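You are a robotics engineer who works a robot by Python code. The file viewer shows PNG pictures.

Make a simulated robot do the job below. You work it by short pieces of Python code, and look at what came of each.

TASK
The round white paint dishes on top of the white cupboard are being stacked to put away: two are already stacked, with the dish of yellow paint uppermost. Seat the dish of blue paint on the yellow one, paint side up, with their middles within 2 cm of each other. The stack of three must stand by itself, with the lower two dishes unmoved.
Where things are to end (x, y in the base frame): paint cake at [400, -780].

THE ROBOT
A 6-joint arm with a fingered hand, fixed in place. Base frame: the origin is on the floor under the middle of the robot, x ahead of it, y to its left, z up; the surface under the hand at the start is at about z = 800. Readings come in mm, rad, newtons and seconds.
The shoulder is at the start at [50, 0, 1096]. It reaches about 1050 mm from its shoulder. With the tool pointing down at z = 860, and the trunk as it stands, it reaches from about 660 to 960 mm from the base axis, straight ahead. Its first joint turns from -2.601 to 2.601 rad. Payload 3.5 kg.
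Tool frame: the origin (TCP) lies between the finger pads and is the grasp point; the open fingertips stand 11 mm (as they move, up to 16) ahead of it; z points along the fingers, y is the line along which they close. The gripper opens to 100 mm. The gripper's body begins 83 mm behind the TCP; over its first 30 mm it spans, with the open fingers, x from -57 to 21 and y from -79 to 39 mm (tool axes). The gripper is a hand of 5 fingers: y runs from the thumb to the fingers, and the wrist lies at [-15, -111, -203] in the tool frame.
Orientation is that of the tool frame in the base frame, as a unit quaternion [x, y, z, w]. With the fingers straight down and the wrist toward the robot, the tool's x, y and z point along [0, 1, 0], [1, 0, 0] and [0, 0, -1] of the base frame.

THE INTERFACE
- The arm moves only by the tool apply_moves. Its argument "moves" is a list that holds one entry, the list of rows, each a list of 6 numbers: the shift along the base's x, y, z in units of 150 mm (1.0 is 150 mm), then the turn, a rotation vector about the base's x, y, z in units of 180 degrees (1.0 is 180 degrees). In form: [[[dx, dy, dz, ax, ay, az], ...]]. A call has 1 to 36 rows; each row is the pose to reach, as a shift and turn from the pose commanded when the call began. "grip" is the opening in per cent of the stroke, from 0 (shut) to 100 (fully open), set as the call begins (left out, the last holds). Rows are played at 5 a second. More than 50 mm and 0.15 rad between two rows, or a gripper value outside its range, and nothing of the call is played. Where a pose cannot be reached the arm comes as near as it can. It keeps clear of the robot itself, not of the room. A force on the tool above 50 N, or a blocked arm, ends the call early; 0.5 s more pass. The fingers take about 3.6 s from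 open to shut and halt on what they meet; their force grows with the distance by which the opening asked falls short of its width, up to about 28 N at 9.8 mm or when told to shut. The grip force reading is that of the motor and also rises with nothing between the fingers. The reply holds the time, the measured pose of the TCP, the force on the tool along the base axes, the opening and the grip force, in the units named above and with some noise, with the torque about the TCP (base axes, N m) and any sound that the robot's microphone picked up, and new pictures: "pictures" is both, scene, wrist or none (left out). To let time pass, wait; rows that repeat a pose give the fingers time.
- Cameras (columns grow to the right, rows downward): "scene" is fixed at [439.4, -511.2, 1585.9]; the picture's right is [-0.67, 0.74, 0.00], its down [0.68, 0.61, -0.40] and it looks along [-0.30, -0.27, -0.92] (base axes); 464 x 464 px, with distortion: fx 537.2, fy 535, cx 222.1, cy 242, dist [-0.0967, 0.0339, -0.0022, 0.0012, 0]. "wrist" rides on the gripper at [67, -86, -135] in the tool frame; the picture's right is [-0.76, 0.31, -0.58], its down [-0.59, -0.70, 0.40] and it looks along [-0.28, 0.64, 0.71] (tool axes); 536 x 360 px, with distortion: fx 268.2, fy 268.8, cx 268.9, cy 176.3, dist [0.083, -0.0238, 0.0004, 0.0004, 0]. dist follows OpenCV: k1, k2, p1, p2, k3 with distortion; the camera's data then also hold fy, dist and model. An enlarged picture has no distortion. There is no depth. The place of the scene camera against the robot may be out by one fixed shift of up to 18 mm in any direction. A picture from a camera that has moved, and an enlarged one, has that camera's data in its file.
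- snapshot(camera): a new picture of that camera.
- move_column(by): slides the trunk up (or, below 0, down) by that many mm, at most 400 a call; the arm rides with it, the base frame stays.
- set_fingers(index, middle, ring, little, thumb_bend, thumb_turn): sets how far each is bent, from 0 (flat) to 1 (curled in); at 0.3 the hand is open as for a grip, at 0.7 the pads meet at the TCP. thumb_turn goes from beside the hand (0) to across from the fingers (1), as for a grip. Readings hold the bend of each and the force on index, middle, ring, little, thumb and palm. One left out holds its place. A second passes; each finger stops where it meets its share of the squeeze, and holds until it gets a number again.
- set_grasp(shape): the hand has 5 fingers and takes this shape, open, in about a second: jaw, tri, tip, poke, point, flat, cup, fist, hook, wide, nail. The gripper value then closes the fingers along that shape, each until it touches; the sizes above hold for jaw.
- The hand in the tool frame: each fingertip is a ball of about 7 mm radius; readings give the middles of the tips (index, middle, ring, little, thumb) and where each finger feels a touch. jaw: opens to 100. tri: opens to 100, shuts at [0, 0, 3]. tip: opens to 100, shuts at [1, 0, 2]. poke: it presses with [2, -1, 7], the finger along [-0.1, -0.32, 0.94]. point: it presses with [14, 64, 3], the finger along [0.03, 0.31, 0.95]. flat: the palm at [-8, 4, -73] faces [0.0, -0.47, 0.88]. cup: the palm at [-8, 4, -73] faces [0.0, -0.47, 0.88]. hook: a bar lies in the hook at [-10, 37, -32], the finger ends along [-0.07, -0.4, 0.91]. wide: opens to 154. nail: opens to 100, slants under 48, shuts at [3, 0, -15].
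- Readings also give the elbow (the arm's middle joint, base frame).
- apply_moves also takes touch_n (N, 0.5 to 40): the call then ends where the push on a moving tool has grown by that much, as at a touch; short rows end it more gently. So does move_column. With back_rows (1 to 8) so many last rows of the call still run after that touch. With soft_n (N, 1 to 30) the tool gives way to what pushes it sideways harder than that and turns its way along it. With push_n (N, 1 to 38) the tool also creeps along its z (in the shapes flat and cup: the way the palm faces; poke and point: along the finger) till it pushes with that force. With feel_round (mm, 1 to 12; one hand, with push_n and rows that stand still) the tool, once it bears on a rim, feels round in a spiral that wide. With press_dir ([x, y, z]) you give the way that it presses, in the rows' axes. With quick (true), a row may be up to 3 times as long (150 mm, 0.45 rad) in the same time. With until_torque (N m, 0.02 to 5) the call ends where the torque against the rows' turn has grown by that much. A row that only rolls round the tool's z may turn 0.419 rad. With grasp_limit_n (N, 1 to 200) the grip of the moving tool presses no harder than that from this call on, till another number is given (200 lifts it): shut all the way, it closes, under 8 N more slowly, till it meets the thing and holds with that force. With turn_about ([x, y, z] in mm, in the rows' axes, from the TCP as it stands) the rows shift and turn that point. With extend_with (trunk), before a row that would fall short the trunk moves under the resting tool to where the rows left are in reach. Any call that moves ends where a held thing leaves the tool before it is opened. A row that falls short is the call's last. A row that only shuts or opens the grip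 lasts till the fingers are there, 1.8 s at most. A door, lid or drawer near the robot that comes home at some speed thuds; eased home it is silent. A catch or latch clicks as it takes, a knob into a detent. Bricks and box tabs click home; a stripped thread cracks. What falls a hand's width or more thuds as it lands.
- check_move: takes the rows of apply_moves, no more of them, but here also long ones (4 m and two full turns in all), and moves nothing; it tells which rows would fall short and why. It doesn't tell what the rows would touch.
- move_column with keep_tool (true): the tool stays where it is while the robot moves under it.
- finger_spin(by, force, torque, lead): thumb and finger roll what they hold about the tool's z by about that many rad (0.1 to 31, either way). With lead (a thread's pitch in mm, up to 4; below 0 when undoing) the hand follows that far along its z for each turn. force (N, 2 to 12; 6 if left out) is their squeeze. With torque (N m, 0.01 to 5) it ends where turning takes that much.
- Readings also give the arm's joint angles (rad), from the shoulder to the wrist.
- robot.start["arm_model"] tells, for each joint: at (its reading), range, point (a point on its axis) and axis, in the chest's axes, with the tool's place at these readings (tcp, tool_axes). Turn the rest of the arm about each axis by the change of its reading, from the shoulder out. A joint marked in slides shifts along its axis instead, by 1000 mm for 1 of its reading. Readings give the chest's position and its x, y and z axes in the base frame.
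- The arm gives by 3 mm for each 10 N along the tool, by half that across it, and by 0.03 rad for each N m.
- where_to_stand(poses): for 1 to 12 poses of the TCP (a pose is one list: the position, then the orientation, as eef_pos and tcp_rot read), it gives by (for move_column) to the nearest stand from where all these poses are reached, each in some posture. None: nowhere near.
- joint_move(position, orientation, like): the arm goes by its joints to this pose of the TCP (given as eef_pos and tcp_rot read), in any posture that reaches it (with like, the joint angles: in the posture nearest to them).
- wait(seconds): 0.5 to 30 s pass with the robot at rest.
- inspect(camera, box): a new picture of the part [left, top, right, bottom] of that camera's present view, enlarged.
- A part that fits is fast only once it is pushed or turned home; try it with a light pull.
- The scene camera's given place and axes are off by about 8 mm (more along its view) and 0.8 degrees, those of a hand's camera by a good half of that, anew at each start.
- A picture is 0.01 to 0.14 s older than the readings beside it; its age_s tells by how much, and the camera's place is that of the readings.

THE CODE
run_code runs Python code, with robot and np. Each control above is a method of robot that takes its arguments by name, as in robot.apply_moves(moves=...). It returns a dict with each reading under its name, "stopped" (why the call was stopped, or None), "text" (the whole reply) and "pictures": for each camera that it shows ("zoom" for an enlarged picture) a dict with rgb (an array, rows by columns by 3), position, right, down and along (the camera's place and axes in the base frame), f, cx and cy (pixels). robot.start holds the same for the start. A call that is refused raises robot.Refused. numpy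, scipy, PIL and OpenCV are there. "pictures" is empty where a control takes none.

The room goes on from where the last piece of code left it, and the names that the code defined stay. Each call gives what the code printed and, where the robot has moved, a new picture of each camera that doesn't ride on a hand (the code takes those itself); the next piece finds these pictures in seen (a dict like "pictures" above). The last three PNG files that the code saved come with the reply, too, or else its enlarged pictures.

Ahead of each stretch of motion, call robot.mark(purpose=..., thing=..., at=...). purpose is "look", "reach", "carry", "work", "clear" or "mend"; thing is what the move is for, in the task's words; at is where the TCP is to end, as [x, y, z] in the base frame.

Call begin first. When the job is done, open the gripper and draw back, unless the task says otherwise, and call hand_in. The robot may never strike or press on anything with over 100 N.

Request:
begin()

```text
The code runs in /workdir/runs/start0.
time: 0.0
eef_pos: [284.5, -551.3, 997.8]
tcp_rot: [0.707, 0.707, 0.0, 0.0]
wrist_force: [0.4, 0.6, -0.1]
wrist_torque: [-0.02, 0.0, -0.01]
width: 100.0
grip_force: 0.0
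shape: jaw
bend: [0.3, 0.3, 0.3, 0.3, 0.3, 0.98]
finger forces: [0.0, 0.0, 0.1, 0.0, 0.0, 0.0]
fingertips: [[6.1, 54.5, 0.2], [-10.7, 57.0, 3.9], [-28.6, 57.2, -0.3], [-43.7, 53.1, -21.5], [-1.1, -57.7, 2.7]]
joint angles: [1.356, 1.752, 0.0, 0.108, 0.628, -1.588, -1.292]
elbow: [150.9, -469.3, 1180.6]
trunk travel left (down, up): [-591.0, 119.0]
chest position: [-0.5, -0.5, 1095.7]
chest axes: [[1.0, 0.0004, 0.0002], [-0.0004, 1.0, 0.0007], [-0.0002, -0.0007, 1.0]]
at 0 s; pictures: scene
```

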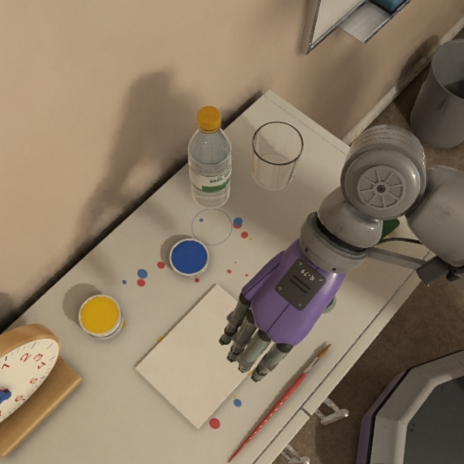

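```python
import numpy as np
from PIL import Image
for k,v in robot.start.items():
    if k!='pictures': print(k, v)
for c,p in robot.start['pictures'].items():
    print(c,{k:v for k,v in p.items() if k!='rgb'})
z1=robot.inspect(camera='scene',box=[150,220,230,300])
z2=robot.inspect(camera='scene',box=[60,275,140,355])
w=robot.snapshot(camera='wrist')
for n,z in (('z1',z1),('z2',z2),('w',w)):
    for c,p in z['pictures'].items():
        print(n,c,{k:v for k,v in p.items() if k!='rgb'},p['rgb'].shape)
        Image.fromarray(p['rgb']).save(n+'.png')
```

```text
stopped None
text time: 0.0
eef_pos: [284.5, -551.3, 997.8]
tcp_rot: [0.707, 0.707, 0.0, 0.0]
wrist_force: [0.4, 0.6, -0.1]
wrist_torque: [-0.02, 0.0, -0.01]
width: 100.0
grip_force: 0.0
shape: jaw
bend: [0.3, 0.3, 0.3, 0.3, 0.3, 0.98]
finger forces: [0.0, 0.0, 0.1, 0.0, 0.0, 0.0]
fingertips: [[6.1, 54.5, 0.2], [-10.7, 57.0, 3.9], [-28.6, 57.2, -0.3], [-43.7, 53.1, -21.5], [-1.1, -57.7, 2.7]]
joint angles: [1.356, 1.752, 0.0, 0.108, 0.628, -1.588, -1.292]
elbow: [150.9, -469.3, 1180.6]
trunk travel left (down, up): [-591.0, 119.0]
chest position: [-0.5, -0.5, 1095.7]
chest axes: [[1.0, 0.0004, 0.0002], [-0.0004, 1.0, 0.0007], [-0.0002, -0.0007, 1.0]]
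time 0.0
eef_pos [284.5, -551.3, 997.8]
tcp_rot [0.707, 0.707, 0.0, 0.0]
wrist_force [0.4, 0.6, -0.1]
wrist_torque [-0.02, 0.0, -0.01]
width 100.0
grip_force 0.0
shape jaw
bend [0.3, 0.3, 0.3, 0.3, 0.3, 0.98]
finger forces [0.0, 0.0, 0.1, 0.0, 0.0, 0.0]
fingertips [[6.1, 54.5, 0.2], [-10.7, 57.0, 3.9], [-28.6, 57.2, -0.3], [-43.7, 53.1, -21.5], [-1.1, -57.7, 2.7]]
joint angles [1.356, 1.752, 0.0, 0.108, 0.628, -1.588, -1.292]
elbow [150.9, -469.3, 1180.6]
trunk travel left (down, up) [-591.0, 119.0]
chest position [-0.5, -0.5, 1095.7]
chest axes [[1.0, 0.0004, 0.0002], [-0.0004, 1.0, 0.0007], [-0.0002, -0.0007, 1.0]]
arm_model {'at': [1.35612, 1.75144, 0.0, 0.10786, 0.62867, -1.58825, -1.29189], 'range': [[-2.56563, 2.56563], [0.66323, 2.40855], [0.0, 0.0], [0.0, 0.33161], [-2.86234, 2.86234], [-2.00713, 2.00713], [-3.00197, 3.00197]], 'point': [[50.2, 0.7, -129.7], [50.3, 0.8, 0.3], [125.7, -345.2, 65.2], [152.5, -468.1, 88.3], [152.5, -468.1, 88.3], [173.5, -564.2, 106.3], [212.6, -564.3, 54.4]], 'axis': [[-0.0002, -0.0007, -1.0], [-0.977, -0.213, 0.0004], [0.0, 0.0, 0.0], [0.2096, -0.961, 0.1803], [0.2096, -0.961, 0.1803], [-0.7679, -0.2759, -0.5781], [0.6016, -0.0004, -0.7988]], 'slides': [False, False, False, True, False, False, False], 'tcp': [284.6, -549.3, -96.7], 'tool_axes': [[-0.0003, 1.0, -0.0008], [1.0, 0.0003, -0.0003], [-0.0003, -0.0008, -1.0]]}
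scene {'position': array([ 439.4, -511.2, 1585.9]), 'right': array([-0.6701,  0.7423,  0.    ]), 'down': array([ 0.6808,  0.6146, -0.3983]), 'along': array([-0.2957, -0.2669, -0.9172]), 'f': 537.2, 'cx': 222.1, 'cy': 242.0, 'fy': 535.0, 'dist': array([-0.0967,  0.0339, -0.0022,  0.0012,  0.    ]), 'model': 'radial', 'age_s': 0.128}
wrist {'position': array([ 198.6, -485.6, 1132.5]), 'right': array([ 0.3052, -0.7576,  0.577 ]), 'down': array([-0.7031, -0.5879, -0.4001]), 'along': array([ 0.6422, -0.2836, -0.712 ]), 'f': 268.2, 'cx': 268.9, 'cy': 176.3, 'fy': 268.8, 'dist': array([ 0.083 , -0.0238,  0.0004,  0.0004,  0.    ]), 'model': 'radial', 'age_s': 0.04}
z1 zoom {'position': array([ 439.4, -511.2, 1585.9]), 'right': array([-0.6701,  0.7423,  0.    ]), 'down': array([ 0.6808,  0.6146, -0.3983]), 'along': array([-0.2957, -0.2669, -0.9172]), 'f': 3094.6, 'cx': 417.8, 'cy': 127.3, 'age_s': 0.128} (464, 464, 3)
z2 zoom {'position': array([ 439.4, -511.2, 1585.9]), 'right': array([-0.6701,  0.7423,  0.    ]), 'down': array([ 0.6808,  0.6146, -0.3983]), 'along': array([-0.2957, -0.2669, -0.9172]), 'f': 3032.1, 'cx': 928.9, 'cy': -187.5, 'age_s': 0.128} (464, 464, 3)
w wrist {'position': array([ 198.6, -485.6, 1132.5]), 'right': array([ 0.3052, -0.7576,  0.577 ]), 'down': array([-0.7031, -0.5879, -0.4001]), 'along': array([ 0.6422, -0.2836, -0.712 ]), 'f': 268.2, 'cx': 268.9, 'cy': 176.3, 'fy': 268.8, 'dist': array([ 0.083 , -0.0238,  0.0004,  0.0004,  0.    ]), 'model': 'radial', 'age_s': 0.04} (360, 536, 3)
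at 0 s; pictures: z1.png, z2.png, w.png
```

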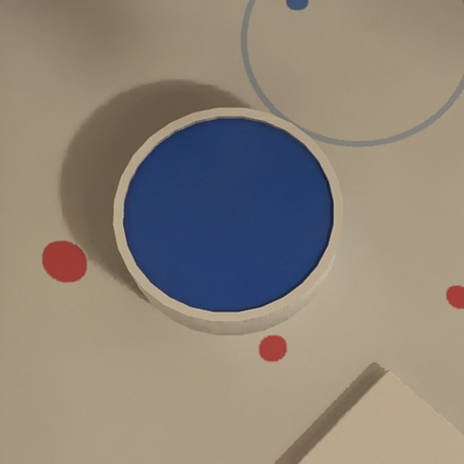

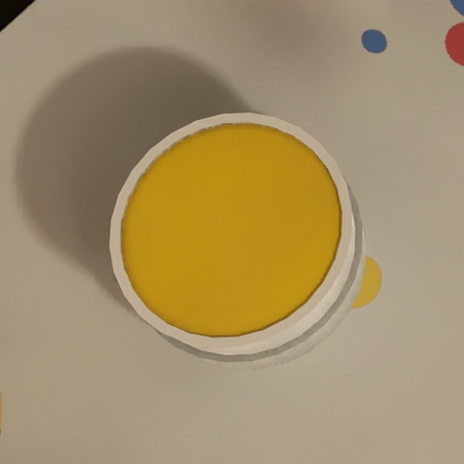

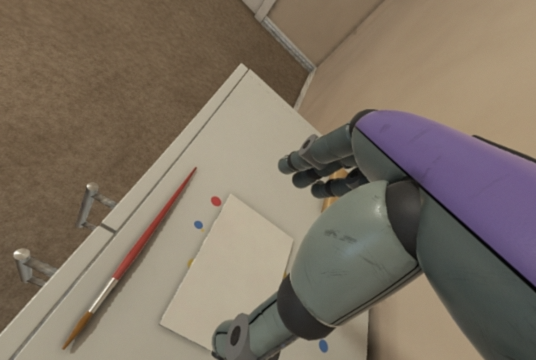

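```python
import cv2
def ray(p,u,v):
    f=p['f']; fy=p.get('fy',f)
    K=np.array([[f,0,p['cx']],[0,fy,p['cy']],[0,0,1]])
    d=p.get('dist',None)
    if d is None: x=(u-p['cx'])/f; y=(v-p['cy'])/fy
    else:
        x,y=cv2.undistortPoints(np.array([[[u,v]]],float),K,np.array(d,float))[0,0]
    r=x*p['right']+y*p['down']+p['along']
    return r/np.linalg.norm(r)
def onz(p,u,v,z):
    r=ray(p,u,v); return p['position']+r*(z-p['position'][2])/r[2]
def proj(p,X):
    X=np.atleast_2d(X)-p['position']
    c=np.stack([X@p['right'],X@p['down'],X@p['along']],1)
    f=p['f']; fy=p.get('fy',f)
    K=np.array([[f,0,p['cx']],[0,fy,p['cy']],[0,0,1]])
    d=p.get('dist',np.zeros(5))
    return cv2.projectPoints(c,np.zeros(3),np.zeros(3),K,np.array(d,float))[0][:,0]
def tri(obs):
    A=np.zeros((3,3));b=np.zeros(3)
    for p,u,v in obs:
        r=ray(p,u,v);M=np.eye(3)-np.outer(r,r);A+=M;b+=M@p['position']
    X=np.linalg.solve(A,b)
    return X,[np.linalg.norm(np.cross(X-p['position'],ray(p,u,v))) for p,u,v in obs]
S=robot.start['pictures']['scene']; W0=w['pictures']['wrist']
Z1=z1['pictures']['zoom'];Z2=z2['pictures']['zoom']
for n,a,b in [('red',(214.5,423.5),(216,201)),('blue',(238,403),(198.5,225)),('brushend',(229,461),(196,167)),('brushtip',(330,344),(63,349)),('paper',(201,428),(231,193)),('paper2',(136,368),(294,238))]:
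    print(n,tri([(S,*a),(W0,*b)]),onz(S,*a,800),onz(W0,*b,800))
for z in (800,815,830,845):
    print(z,onz(Z1,228,214,z),onz(Z2,232,230,z),np.linalg.norm(onz(Z1,113,214,z)-onz(Z1,343,214,z)))
full=robot.inspect(camera='scene',box=[0,150,310,460])
f2=robot.inspect(camera='scene',box=[150,60,464,374])
f3=robot.inspect(camera='scene',box=[190,200,400,410])
for n,z in (('a',full),('b',f2),('c',f3)):
    Image.fromarray(z['pictures']['zoom']['rgb']).resize((928,928),Image.LANCZOS).save(n+'.png')
```

```text
red (array([ 400.68237324, -560.07370414,  795.85639991]), [np.float64(0.8608384134957906), np.float64(0.8608384134956018)]) [ 400.6833394  -560.65183224  800.        ] [ 398.35563362 -558.31890536  800.        ]
blue (array([ 356.63756379, -555.21274621,  794.13003265]), [np.float64(0.09489549556341652), np.float64(0.09489549556348931)]) [ 357.2265613  -554.97769279  800.        ] [ 353.91602655 -553.91366892  800.        ]
brushend (array([ 424.81888449, -510.12813128,  801.32927265]), [np.float64(1.817665310032309), np.float64(1.8176653100322662)]) [ 424.61950953 -511.93866928  800.        ] [ 425.89845952 -508.40969473  800.        ]
brushtip (array([ 196.46129359, -509.28178725,  781.4835749 ]), [np.float64(0.7472997170138004), np.float64(0.7472997170138643)]) [ 201.87882785 -510.03659477  800.        ] [ 196.72971742 -507.34045507  800.        ]
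paper (array([ 418.20308116, -569.85351407,  809.08459214]), [np.float64(0.015174921636058991), np.float64(0.015174921635998043)]) [ 417.95910289 -570.52455086  800.        ] [ 424.36853423 -572.23552465  800.        ]
paper2 (array([ 419.75178934, -696.78694533,  807.68889101]), [np.float64(0.4142119403908158), np.float64(0.4142119403905459)]) [ 419.76654925 -698.24677249  800.        ] [ 424.83882645 -702.20238817  800.        ]
800 [ 240.01492178 -761.10781436  800.        ] [ 400.63865272 -796.50815406  800.        ] 62.91932553688132
815 [ 243.82046469 -756.33797442  815.        ] [ 401.37846721 -791.06264914  815.        ] 61.71842226286019
830 [ 247.6260076  -751.56813447  830.        ] [ 402.1182817  -785.61714423  830.        ] 60.517518988838994
845 [ 251.43155051 -746.79829452  845.        ] [ 402.85809619 -780.17163932  845.        ] 59.31661571481794
at 0 s; pictures: a.png, b.png, c.png
```

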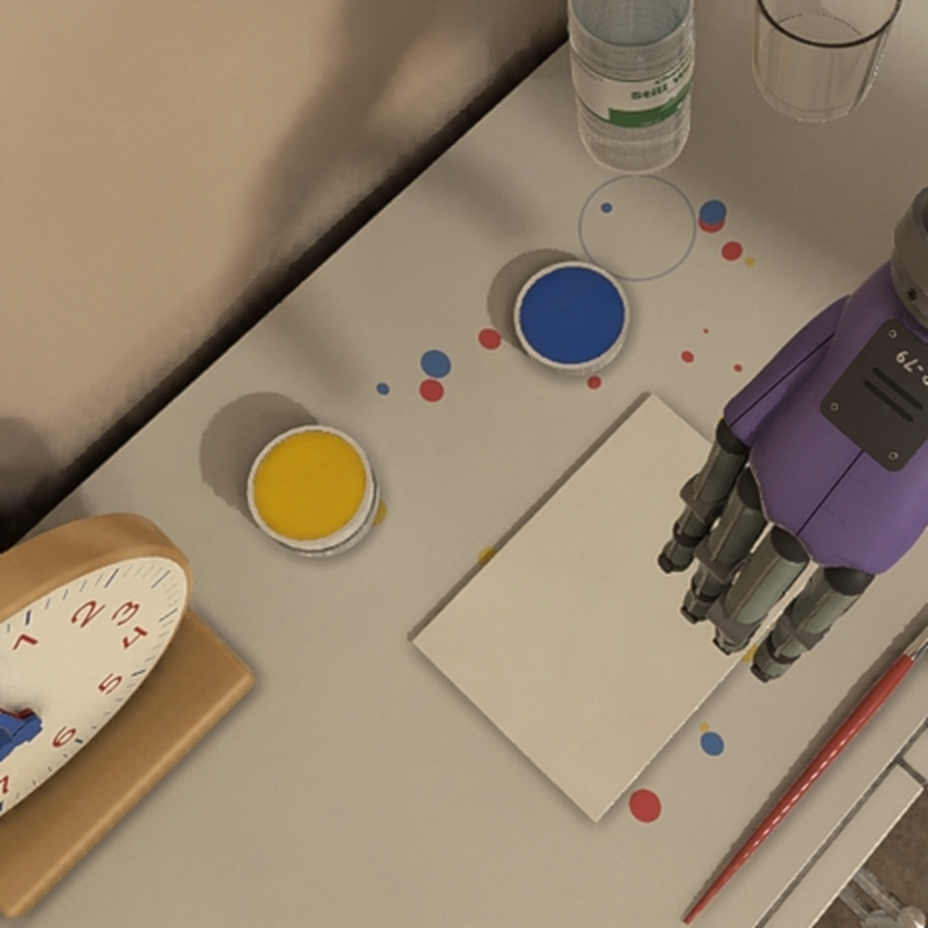

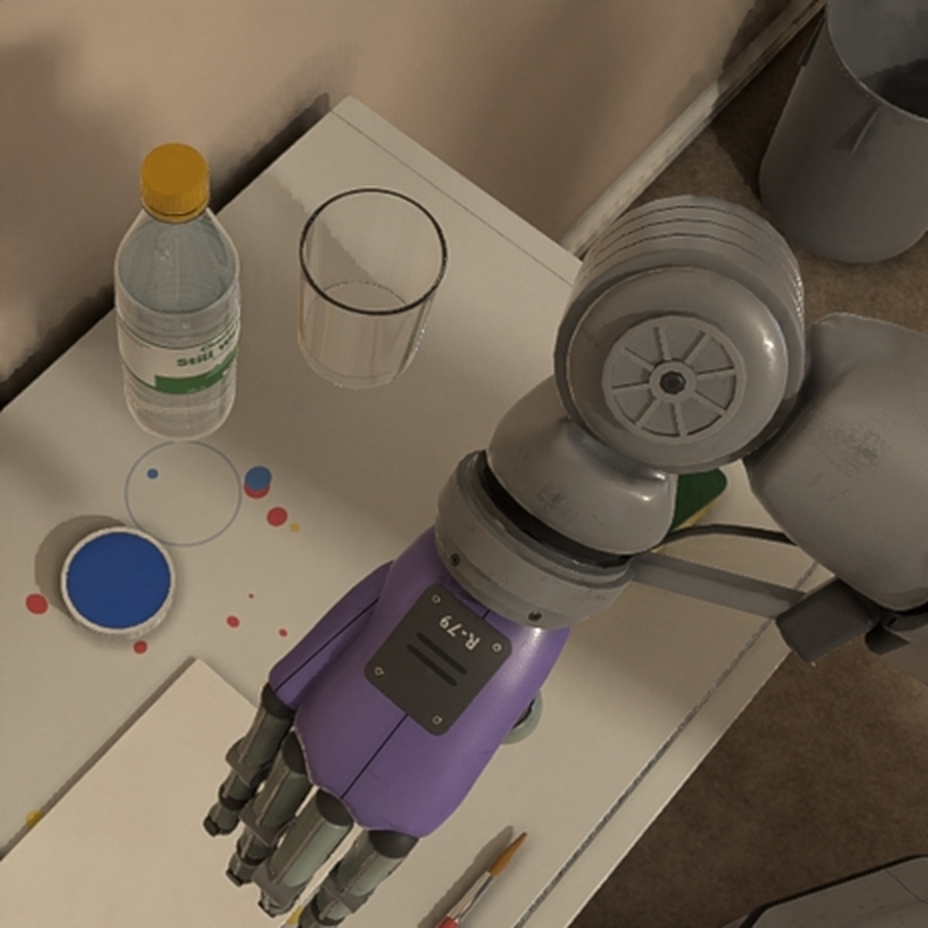

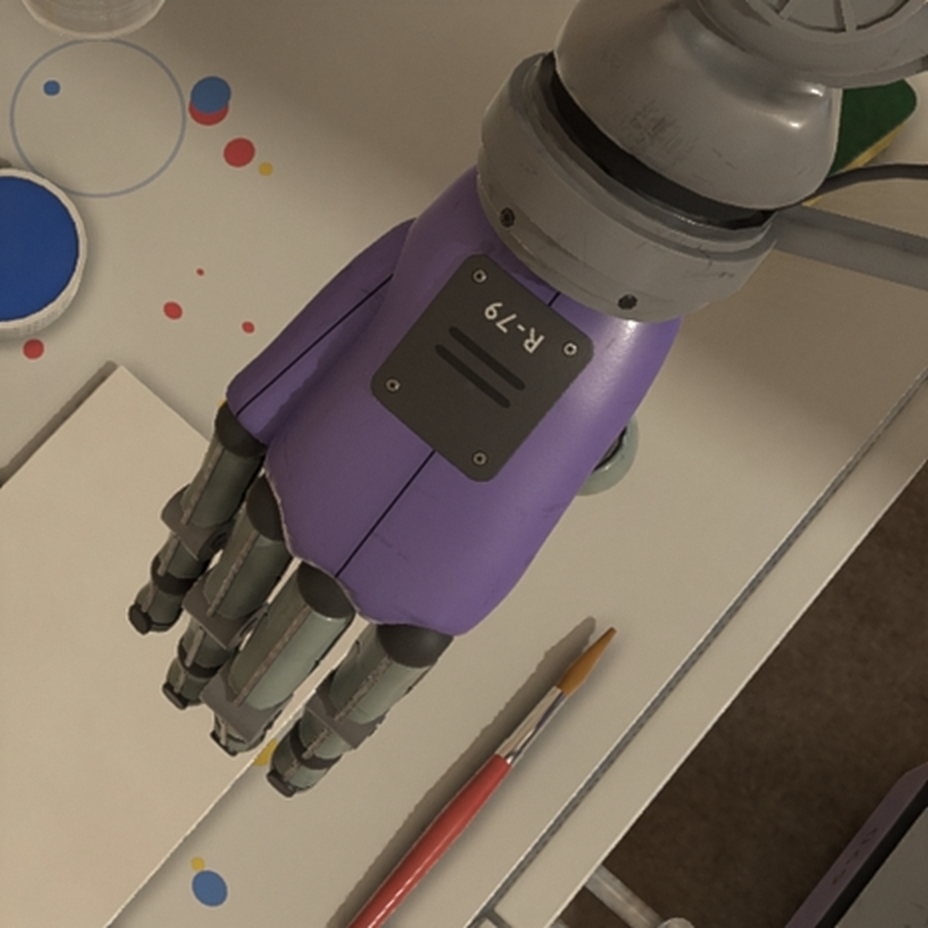

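```python
A=full['pictures']['zoom'];B=f2['pictures']['zoom'];C=f3['pictures']['zoom']
print('back edge',onz(A,40,525,800),onz(A,300,287,800),onz(A,560,48,800),onz(B,349,96,800))
print('clock base',onz(A,254,680,815),onz(A,192,610,815),onz(A,15,915,815))
for z in (850,900,950,1000): print('clock',z,onz(A,188,570,z),onz(A,130,515,z),onz(A,20,725,z),onz(A,0,555,z))
print('bottle base',onz(B,181,390,800)); 
for z in (980,1000,1020,1040): print('cap',z,onz(B,175,170,z))
print('glass base',onz(B,360,335,800))
for z in (880,900,920): print('glass top',z,onz(B,374,251,z))
q1=robot.inspect(camera='scene',box=[160,232,220,292])['pictures']['zoom']
q2=robot.inspect(camera='scene',box=[72,286,132,346])['pictures']['zoom']
for n,z in (('a',q1),('b',q2)):
    im=z['rgb'].astype(float); im=np.clip((im-50)*1.8,0,255).astype(np.uint8)
    Image.fromarray(im).resize((928,928),Image.LANCZOS).save(n+'.png')
```

```text
back edge [ 649.47889682 -679.64519602  800.        ] [ 333.34382631 -652.79669927  800.        ] [ -72.26520602 -619.21766657  800.        ] [-186.09403379 -673.22466375  800.        ]
clock base [ 600.36593712 -454.69031062  815.        ] [ 600.11953193 -529.0809111   815.        ] [ 826.87366041 -484.71066849  815.        ]
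clock 850 [ 575.18218025 -551.47062165  850.        ] [ 579.83730432 -617.97308813  850.        ] [ 735.74842218 -571.7171736   850.        ] [ 672.95050622 -676.20065878  850.        ]
clock 900 [ 565.95659388 -548.73447396  900.        ] [ 570.29543013 -610.71849592  900.        ] [ 715.6133208 -567.6053939  900.       ] [ 657.08214732 -664.98985169  900.        ]
clock 950 [ 556.7310075  -545.99832627  950.        ] [ 560.75355594 -603.46390371  950.        ] [ 695.47821941 -563.4936142   950.        ] [ 641.21378843 -653.7790446   950.        ]
clock 1000 [ 547.50542113 -543.26217859 1000.        ] [ 551.21168175 -596.2093115  1000.        ] [ 675.34311803 -559.3818345  1000.        ] [ 625.34542953 -642.56823751 1000.        ]
bottle base [ 236.24342233 -589.85834386  800.        ]
cap 980 [ 129.96437356 -706.53086699  980.        ]
cap 1000 [ 140.17845597 -700.08323976 1000.        ]
cap 1020 [ 150.39253837 -693.63561253 1020.        ]
cap 1040 [ 160.60662078 -687.1879853  1040.        ]
glass base [  61.53188947 -486.05653679  800.        ]
glass top 880 [  16.64573491 -529.11787924  880.        ]
glass top 900 [  28.62347298 -528.61021868  900.        ]
glass top 920 [  40.60121105 -528.10255813  920.        ]
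at 0 s; pictures: a.png, b.png
```

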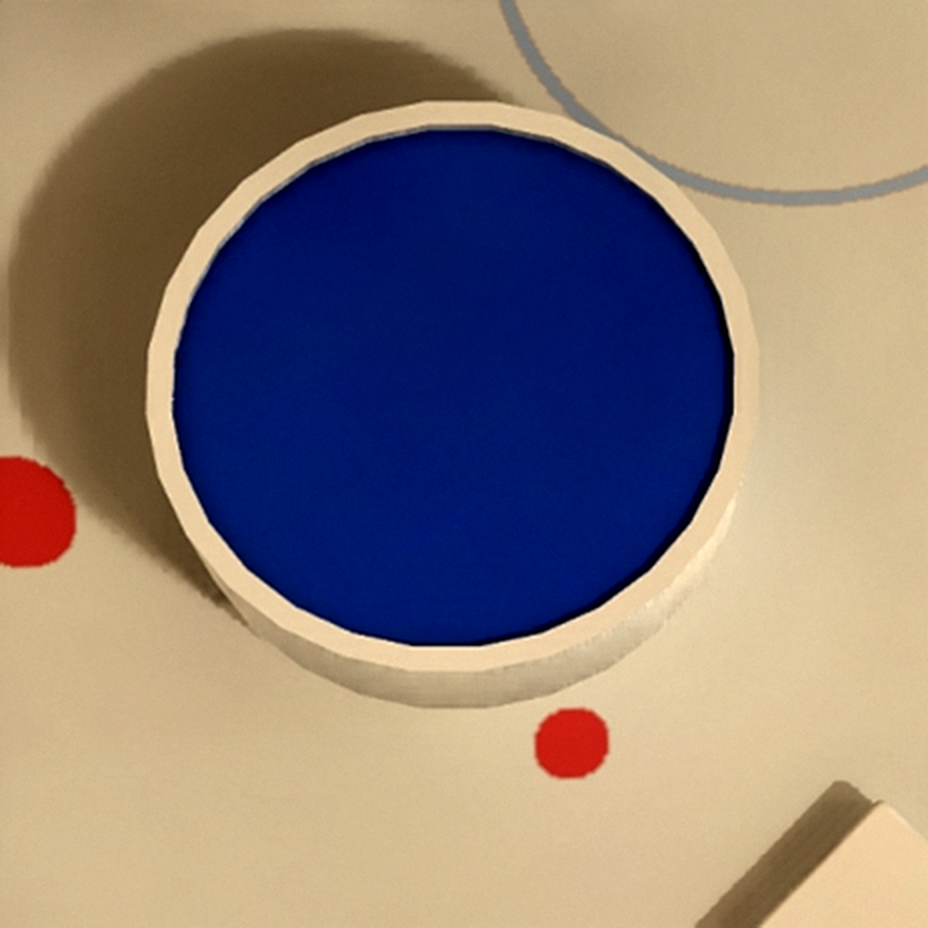

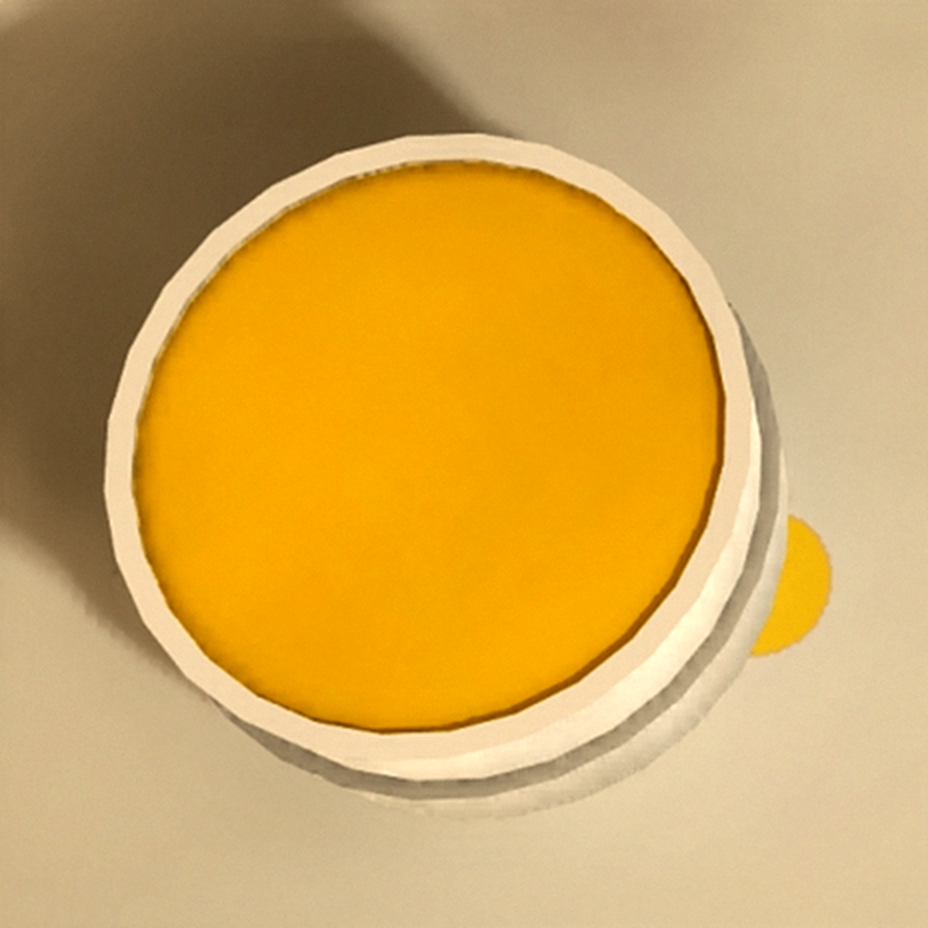

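```python
def o2(p,u,v,z): return onz(p,(u+.5)/2-.5,(v+.5)/2-.5,z).round(0)
print('back edge',o2(A,40,525,800),o2(A,300,287,800),o2(A,560,48,800),o2(B,349,96,800))
print('clock base',o2(A,254,680,815),o2(A,192,610,815),o2(A,15,915,815))
for z in (850,900,950,1000): print('clock',z,o2(A,188,570,z),o2(A,130,515,z),o2(A,20,725,z),o2(A,0,555,z))
print('bottle base',o2(B,181,390,800)); 
for z in (980,1000,1020,1040): print('cap',z,o2(B,175,170,z))
print('glass base',o2(B,360,335,800))
for z in (880,900,920): print('glass top',z,o2(B,374,251,z))
print('paper',o2(A,652,393,808),o2(A,412,640,808))
from scipy.optimize import least_squares
def fitc(p,pts,z):
    P=np.array([onz(p,(u+.5)/2-.5,(v+.5)/2-.5,z)[:2] for u,v in pts])
    r=least_squares(lambda x:np.linalg.norm(P-x[:2],axis=1)-x[2],[*P.mean(0),30]);return r.x.round(1),np.abs(r.fun).max().round(2)
bo=[(146,400),(200,230),(300,140),(440,100),(570,118),(690,205),(758,360),(735,490),(640,612),(480,670),(340,650),(225,575)]
yo=[(104,480),(140,325),(270,187),(440,133),(560,150),(680,230),(750,400),(730,550),(650,665),(500,750),(380,762),(235,712),(135,595)]
lo=[(735,308),(768,385),(780,470),(760,580),(700,675),(620,745),(520,788),(420,799),(330,783),(250,742)]
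bb=[(250,625),(300,664),(360,693),(430,706),(490,705),(570,683),(660,632),(710,570)]
for z in (812,816,820): print(z,fitc(q1,bo,z))
print('foot',fitc(q1,bb,798))
for z in (830,835,840): print(z,fitc(q2,yo,z))
for z in (812,816,820): print('lo',z,fitc(q2,lo,z))
```

```text
back edge [ 508. -885.  800.] [ 328. -884.  800.] [ 122. -883.  800.] [ -99. -881.  800.]
clock base [ 486. -740.  815.] [ 484. -788.  815.] [ 630. -742.  815.]
clock 850 [ 470. -791.  850.] [ 471. -832.  850.] [ 569. -794.  850.] [ 526. -863.  850.]
clock 900 [ 468. -772.  900.] [ 469. -811.  900.] [ 560. -775.  900.] [ 520. -840.  900.]
clock 950 [ 466. -753.  950.] [ 467. -789.  950.] [ 551. -756.  950.] [ 514. -816.  950.]
clock 1000 [ 464. -734. 1000.] [ 465. -767. 1000.] [ 543. -736. 1000.] [ 508. -792. 1000.]
bottle base [ 129. -816.  800.]
cap 980 [ 114. -829.  980.]
cap 1000 [ 125. -819. 1000.]
cap 1020 [ 136. -808. 1020.]
cap 1040 [ 146. -798. 1040.]
glass base [  31. -763.  800.]
glass top 880 [  27. -765.  880.]
glass top 900 [  39. -758.  900.]
glass top 920 [  51. -751.  920.]
paper [ 246. -697.  808.] [ 421. -698.  808.]
812 (array([ 242.6, -757.6,   31. ]), np.float64(0.46))
816 (array([ 243.7, -756.3,   30.8]), np.float64(0.46))
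820 (array([ 244.7, -755.1,   30.7]), np.float64(0.46))
foot (array([ 242.7, -757.3,   29.7]), np.float64(0.2))
830 (array([ 401.9, -786. ,   31.1]), np.float64(0.44))
835 (array([ 402.2, -784.1,   30.9]), np.float64(0.43))
840 (array([ 402.4, -782.3,   30.7]), np.float64(0.43))
lo 812 (array([ 401.9, -787. ,   31.2]), np.float64(0.23))
lo 816 (array([ 402.1, -785.6,   31. ]), np.float64(0.23))
lo 820 (array([ 402.3, -784.2,   30.9]), np.float64(0.23))
at 0 s; pictures: none, as the robot has not moved
```

```python
from scipy.spatial.transform import Rotation as Rot
def ease(n): 
    t=np.arange(1,n+1)/n; return t*t*(3-2*t)
def show(r):
    for k in ('stopped','time','eef_pos','tcp_rot','wrist_force','wrist_torque','width','grip_force','finger forces','fingertips','joint angles','elbow'):
        print(k,r.get(k))
p0=np.array(robot.start['eef_pos'])
yaw=-80
hover=np.array([243,-755,880.])
def row(d,a=0): return [*(np.array(d)/150).tolist(),0,0,a/180]
s=ease(15)
rows1=[row([(hover-p0)[0]*t,(hover-p0)[1]*t,(hover-p0)[2]*t**1.5],yaw*t) for t in s]
ext=[row(np.array(p)-p0,yaw) for p in ([243,-755,815],[243,-755,870],[402,-784,875],[402,-784,845],[402,-784,900],[370,-680,980])]
print(robot.check_move(moves=[rows1+ext])['text'])
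```

```text
every row is in reach
fingertips at the last pose, as now bent (base frame): [[385.0, -732.0, 981.0], [369.0, -737.0, 977.0], [352.0, -740.0, 981.0], [337.0, -738.0, 1002.0], [360.0, -622.0, 978.0]]
at 0 s; pictures: scene
```

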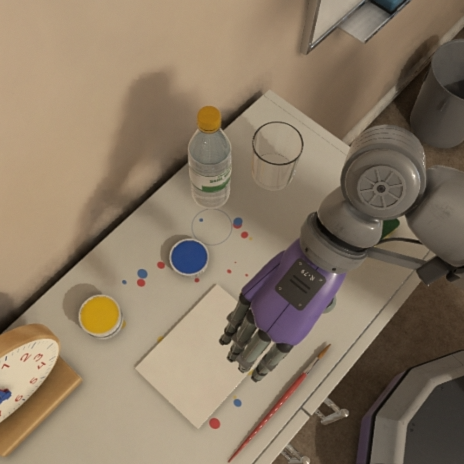

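```python
robot.mark(purpose='reach',thing='dish of blue paint',at=[243,-756,817])
r=robot.set_grasp(shape='tri'); show(r)
r=robot.apply_moves(moves=[rows1],grip=86,pictures='both'); show(r)
cmd=hover.copy()
W1=r['pictures']['wrist']; r1=r
Image.fromarray(W1['rgb']).resize((1072,720),Image.LANCZOS).save('w.png')
print(proj(W1,[[243,-757,813],[402,-786,830]]))
```

```text
stopped None
time 0.9
eef_pos [285.1, -551.9, 998.5]
tcp_rot [0.707, 0.707, 0.001, -0.001]
wrist_force [0.4, -0.3, 0.0]
wrist_torque [-0.02, 0.0, 0.03]
width 99.8
grip_force 0.1
finger forces [0.0, 0.0, 0.0, 0.1, 0.1, 0.0]
fingertips [[9.2, 54.5, -0.2], [-8.9, 57.3, 3.3], [-24.1, -15.1, -34.6], [-35.6, -13.3, -41.7], [-1.1, -57.7, 2.7]]
joint angles [1.358, 1.751, 0.0, 0.108, 0.63, -1.588, -1.293]
elbow [150.9, -469.3, 1180.6]
stopped None
time 5.2
eef_pos [243.3, -752.7, 882.9]
tcp_rot [0.996, 0.088, 0.0, 0.001]
wrist_force [-0.8, 0.2, -0.3]
wrist_torque [-0.05, 0.01, 0.03]
width 86.4
grip_force 0.1
finger forces [0.0, 0.1, 0.0, 0.0, 0.0, 0.1]
fingertips [[7.9, 49.0, 2.4], [-9.1, 50.5, 4.0], [-24.6, -16.2, -39.8], [-32.6, -15.8, -47.9], [-0.2, -51.3, 3.6]]
joint angles [1.328, 1.557, 0.0, 0.185, -0.052, -0.909, 0.086]
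elbow [186.7, -547.4, 1088.7]
[[220.768455   247.51118251]
 [ 94.45531534  69.6901511 ]]
at 5 s; pictures: scene, w.png
```

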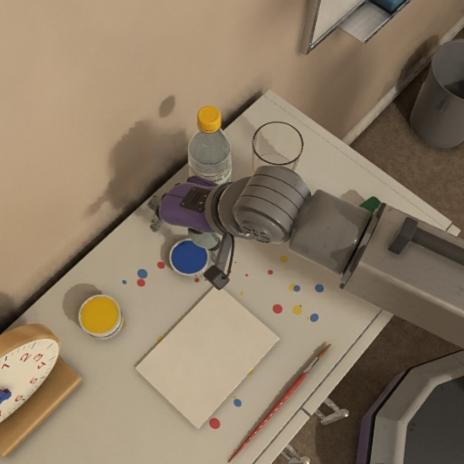

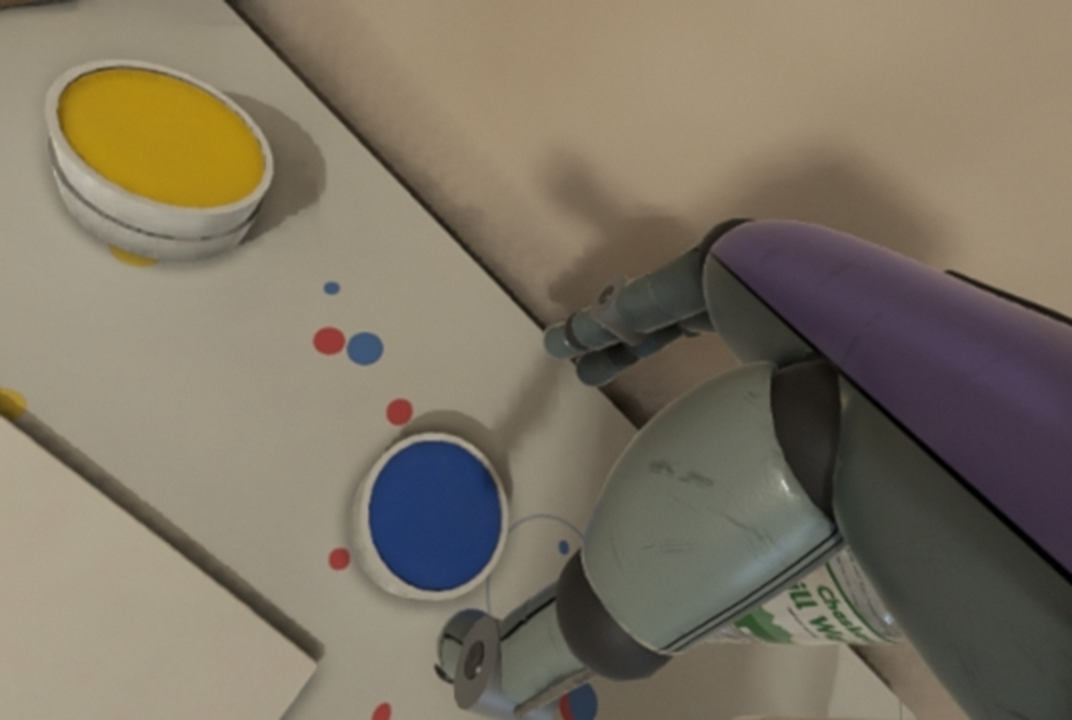

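```python
sn=robot.snapshot(camera='wrist'); W1=sn['pictures']['wrist']; print(sn['text'], W1['position'])
wb=robot.inspect(camera='wrist',box=[160,195,280,315])['pictures']['zoom']
wy=robot.inspect(camera='wrist',box=[10,10,150,150])['pictures']['zoom']
wf=robot.inspect(camera='wrist',box=[160,130,390,360])['pictures']['zoom']
def paint(p,col):
    hsv=cv2.cvtColor(p['rgb'],cv2.COLOR_RGB2HSV)
    if col=='b': m=(hsv[...,0]>100)&(hsv[...,0]<125)&(hsv[...,1]>110)
    else: m=(hsv[...,0]>15)&(hsv[...,0]<32)&(hsv[...,1]>170)
    cs,_=cv2.findContours(m.astype(np.uint8),cv2.RETR_EXTERNAL,cv2.CHAIN_APPROX_NONE)
    return max(cs,key=cv2.contourArea)[:,0].astype(float)
def fitp(p,pts,z):
    P=np.array([onz(p,u,v,z)[:2] for u,v in pts[::4]])
    r=least_squares(lambda x:np.linalg.norm(P-x[:2],axis=1)-x[2],[*P.mean(0),30],loss='soft_l1',f_scale=.3);return r.x.round(1),r.fun.std().round(2)
for z in (805,810,815,820,825): print('b',z,fitp(wb,paint(wb,'b'),z),fitp(q1,paint(q1,'b'),z))
for z in (825,830,835,840,845): print('y',z,fitp(wy,paint(wy,'y'),z),fitp(q2,paint(q2,'y'),z))
R1=Rot.from_quat(r1['tcp_rot']); tips=R1.apply(r1['fingertips'])+r1['eef_pos']
print(r1['pictures']['wrist']['position'],wf['position'])
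tips=tips+wf['position']-r1['pictures']['wrist']['position']
im=cv2.resize(wf['rgb'],None,fx=2,fy=2,interpolation=cv2.INTER_CUBIC)
for t,(u,v) in zip(tips,proj(wf,tips)):
    cv2.circle(im,(int(2*u+.5),int(2*v+.5)),int(2*7*wf['f']/((t-wf['position'])@wf['along'])),(255,0,0),1)
Image.fromarray(im).save('c.png')
for n,z in (('a',wb),('b',wy)):
    Image.fromarray(cv2.resize(z['rgb'],None,fx=2,fy=2,interpolation=cv2.INTER_CUBIC)).save(n+'.png')
```

```text
taken [ 293.7 -657.5 1016.6]
b 805 (array([ 237.9, -755.3,   29.8]), np.float64(0.19)) (array([ 241.1, -759.6,   28.2]), np.float64(0.11))
b 810 (array([ 239.2, -753. ,   29.1]), np.float64(0.18)) (array([ 242.4, -758. ,   28. ]), np.float64(0.11))
b 815 (array([ 240.5, -750.7,   28.4]), np.float64(0.18)) (array([ 243.7, -756.4,   27.8]), np.float64(0.11))
b 820 (array([ 241.9, -748.3,   27.7]), np.float64(0.18)) (array([ 244.9, -754.8,   27.6]), np.float64(0.11))
b 825 (array([ 243.2, -746. ,   27. ]), np.float64(0.17)) (array([ 246.2, -753.2,   27.5]), np.float64(0.11))
y 825 (array([ 407.5, -784.5,   29.2]), np.float64(0.35)) (array([ 401.7, -787.8,   28.2]), np.float64(0.09))
y 830 (array([ 404.5, -781.2,   28.4]), np.float64(0.34)) (array([ 402. , -785.9,   28. ]), np.float64(0.09))
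y 835 (array([ 401.6, -777.9,   27.7]), np.float64(0.33)) (array([ 402.2, -784.1,   27.8]), np.float64(0.09))
y 840 (array([ 398.6, -774.6,   26.9]), np.float64(0.32)) (array([ 402.5, -782.3,   27.7]), np.float64(0.09))
y 845 (array([ 395.6, -771.2,   26.1]), np.float64(0.31)) (array([ 402.7, -780.5,   27.5]), np.float64(0.09))
[ 293.7 -657.5 1016.6] [ 293.7 -657.5 1016.6]
at 5 s; pictures: c.png, a.png, b.png
```

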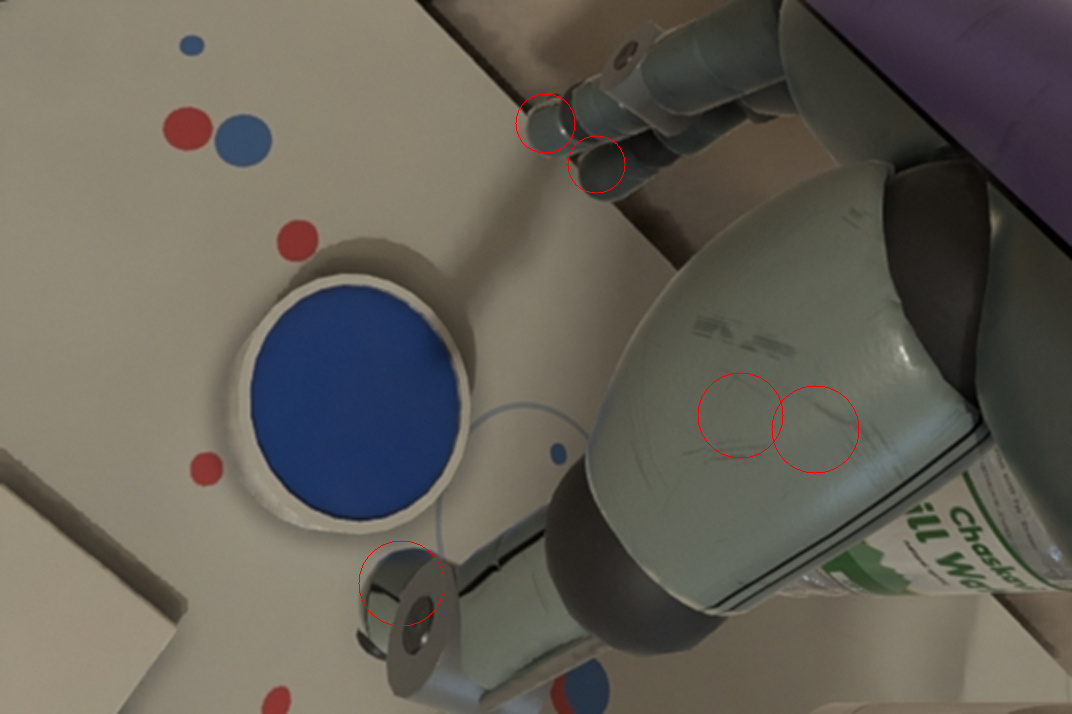

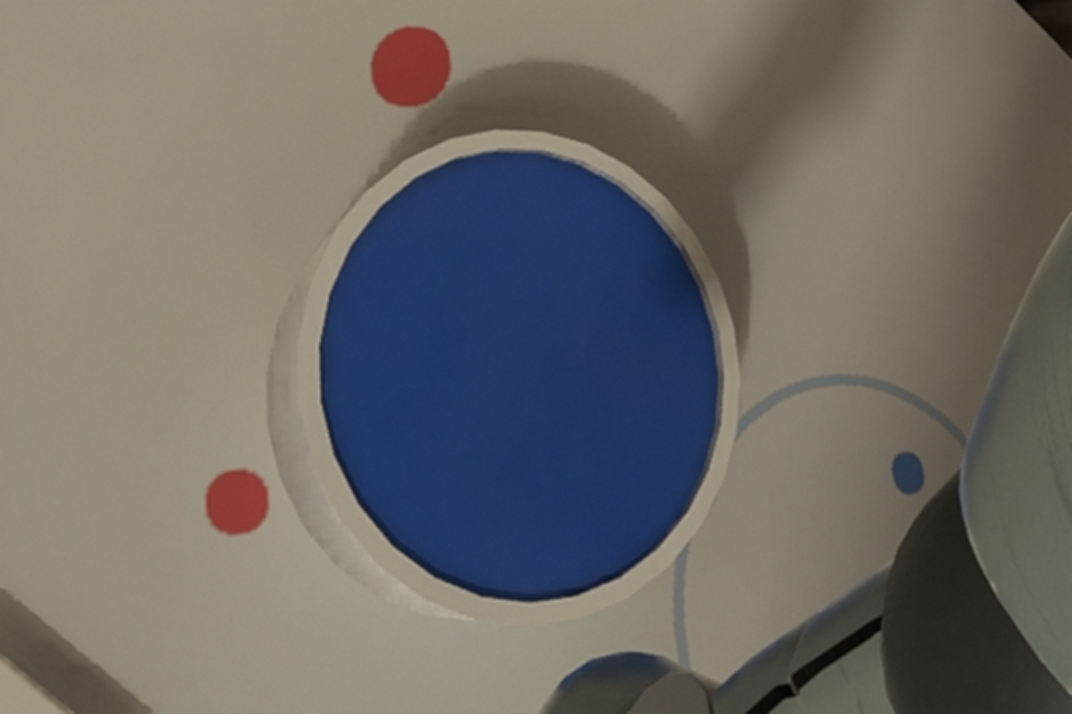

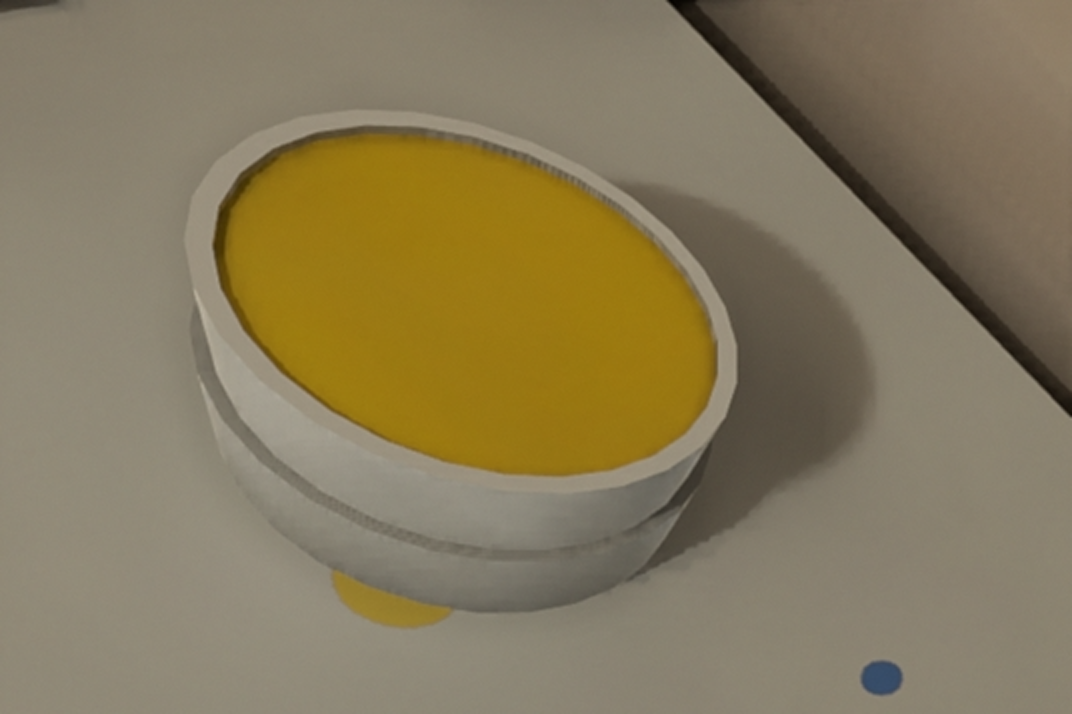

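```python
cur=np.array([243.4,-753.2,882.5])
tgt=np.array([242.2,-752,808.])
d=tgt-cur
zs=[-10,-20,-30,-40,-50,-58,-63,-66,-68,-69.5,-71,-72.5,-74,-75.5]
rows=[row([d[0]*min(1,-z/40),d[1]*min(1,-z/40),z]) for z in zs]+[row([d[0],d[1],zs[-1]+3])]
r=robot.apply_moves(moves=[rows],grip=80,touch_n=2,back_rows=1,pictures='both'); print(r['text'])
W2=r['pictures']['wrist']; r2=r
wf=robot.inspect(camera='wrist',box=[160,130,390,360])['pictures']['zoom']
Image.fromarray(cv2.resize(wf['rgb'],None,fx=2,fy=2,interpolation=cv2.INTER_CUBIC)).save('w.png')
```

```text
time: 9.9
eef_pos: [242.0, -752.9, 813.9]
tcp_rot: [0.996, 0.088, 0.0, 0.001]
wrist_force: [0.4, -0.2, -0.3]
wrist_torque: [0.01, -0.01, -0.01]
width: 79.7
grip_force: 0.2
shape: tri
bend: [0.38, 0.38, 0.94, 0.96, 0.37, 0.99]
finger forces: [0.1, 0.0, 0.0, 0.1, 0.0, 0.0]
fingertips: [[8.7, 47.0, 3.1], [-9.3, 47.4, 4.2], [-23.9, -16.9, -41.0], [-32.8, -16.3, -48.4], [0.2, -48.5, 3.7]]
joint angles: [1.33, 1.454, 0.0, 0.188, -0.054, -0.808, 0.089]
elbow: [182.0, -546.9, 1030.4]
joints allow a turn about the tool's z of: [1.745, -1.745]
a touch in row 13; it went on from row 15
trunk travel left (down, up): [-591.0, 119.0]
chest position: [-0.5, -0.7, 1095.7]
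chest axes: [[1.0, 0.0, 0.0002], [0.0, 1.0, 0.001], [-0.0002, -0.001, 1.0]]
at 10 s; pictures: scene, w.png
```

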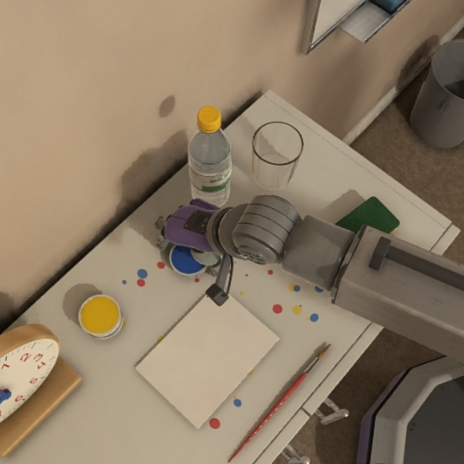

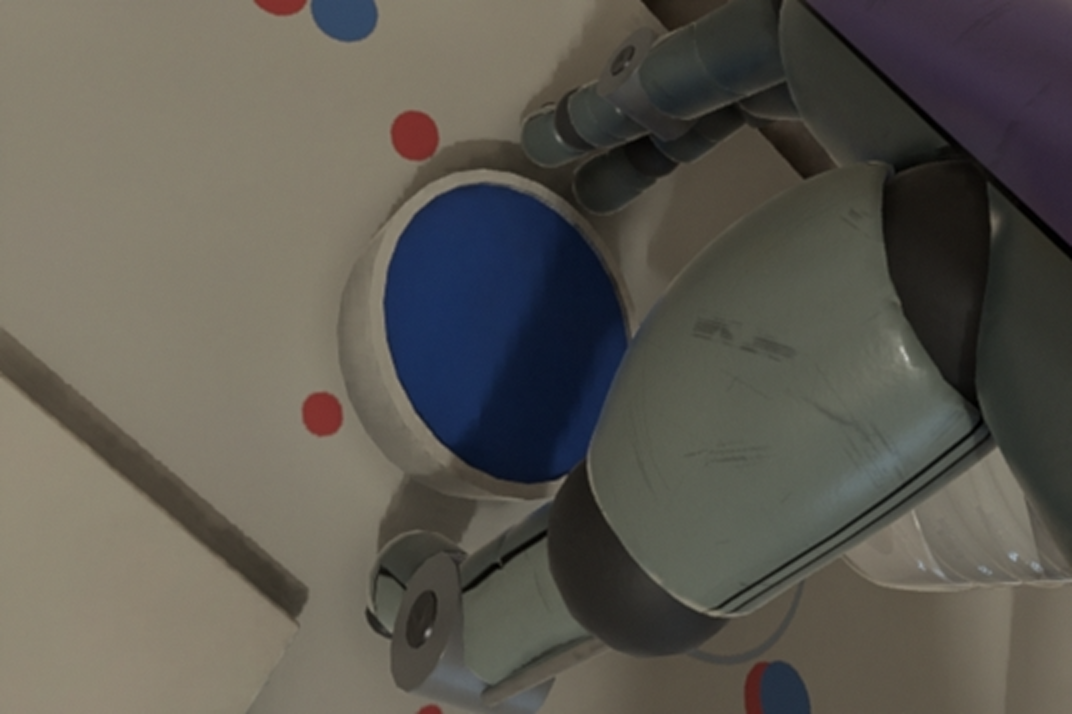

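```python
pts=paint(wf,'b'); pts=pts[~((pts[:,0]>280)&(pts[:,1]>165))]
for z in (812,815,818,821): print(z,fitp(wf,pts,z),fitp(wb,paint(wb,'b'),z))
def h(u,v): return ((u+.5)/2-.5,(v+.5)/2-.5)
print(tri([(wf,*h(414,135)),(wb,*h(411,66))]),tri([(wf,*h(322,414)),(wb,*h(237,501))]))
print(wf['position'])
```

```text
812 (array([ 240.5, -755.9,   29.3]), np.float64(0.27)) (array([ 239.7, -752. ,   28.8]), np.float64(0.18))
815 (array([ 241.7, -753.8,   28.6]), np.float64(0.27)) (array([ 240.5, -750.7,   28.4]), np.float64(0.18))
818 (array([ 242.8, -751.7,   28. ]), np.float64(0.26)) (array([ 241.3, -749.3,   28. ]), np.float64(0.18))
821 (array([ 244. , -749.6,   27.4]), np.float64(0.26)) (array([ 242.1, -747.9,   27.5]), np.float64(0.17))
(array([ 279.69054195, -772.67769038,  811.12283316]), [np.float64(1.1273378879170022), np.float64(1.1273378879170086)]) (array([ 259.61775085, -717.05467484,  807.92631547]), [np.float64(1.0831471431428783), np.float64(1.083147143142968)])
[ 293.8 -659.1  949.2]
at 10 s; pictures: none, as the robot has not moved
```

```python
r=robot.apply_moves(moves=[[row([0,0,0])]],grip=0,grasp_limit_n=8,pictures='wrist'); print(r['text'])
r3=r
wf3=robot.inspect(camera='wrist',box=[160,130,390,360])['pictures']['zoom']
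Image.fromarray(cv2.resize(wf3['rgb'],None,fx=2,fy=2,interpolation=cv2.INTER_CUBIC)).save('w.png')
```

```text
time: 12.0
eef_pos: [240.8, -752.6, 814.8]
tcp_rot: [0.996, 0.088, 0.0, 0.0]
wrist_force: [0.2, -0.4, 2.1]
mean force: [0.0, -0.07, 0.42]
wrist_torque: [0.06, 0.03, -0.02]
width: 52.1
grip_force: 7.5
shape: tri
bend: [0.5, 0.51, 0.97, 1.0, 0.48, 1.0]
finger forces: [4.7, 3.8, 0.0, 0.0, 8.3, 0.0]
fingertips: [[9.0, 32.1, 4.0], [-9.0, 31.0, 4.1], [-22.4, -18.7, -47.8], [-31.9, -18.2, -57.0], [0.3, -36.4, 4.0]]
touch: [[7.7, 27.5, 2.8], [-7.6, 26.2, 3.6], -, -, [0.9, -31.8, 2.4]]
joint angles: [1.33, 1.454, 0.0, 0.188, -0.054, -0.808, 0.089]
elbow: [183.6, -547.5, 1027.6]
joints allow a turn about the tool's z of: [1.745, -1.745]
trunk travel left (down, up): [-591.0, 119.0]
chest position: [-0.5, -0.7, 1095.7]
chest axes: [[1.0, 0.0, 0.0002], [0.0, 1.0, 0.0009], [-0.0002, -0.0009, 1.0]]
at 12 s; pictures: scene, w.png
```

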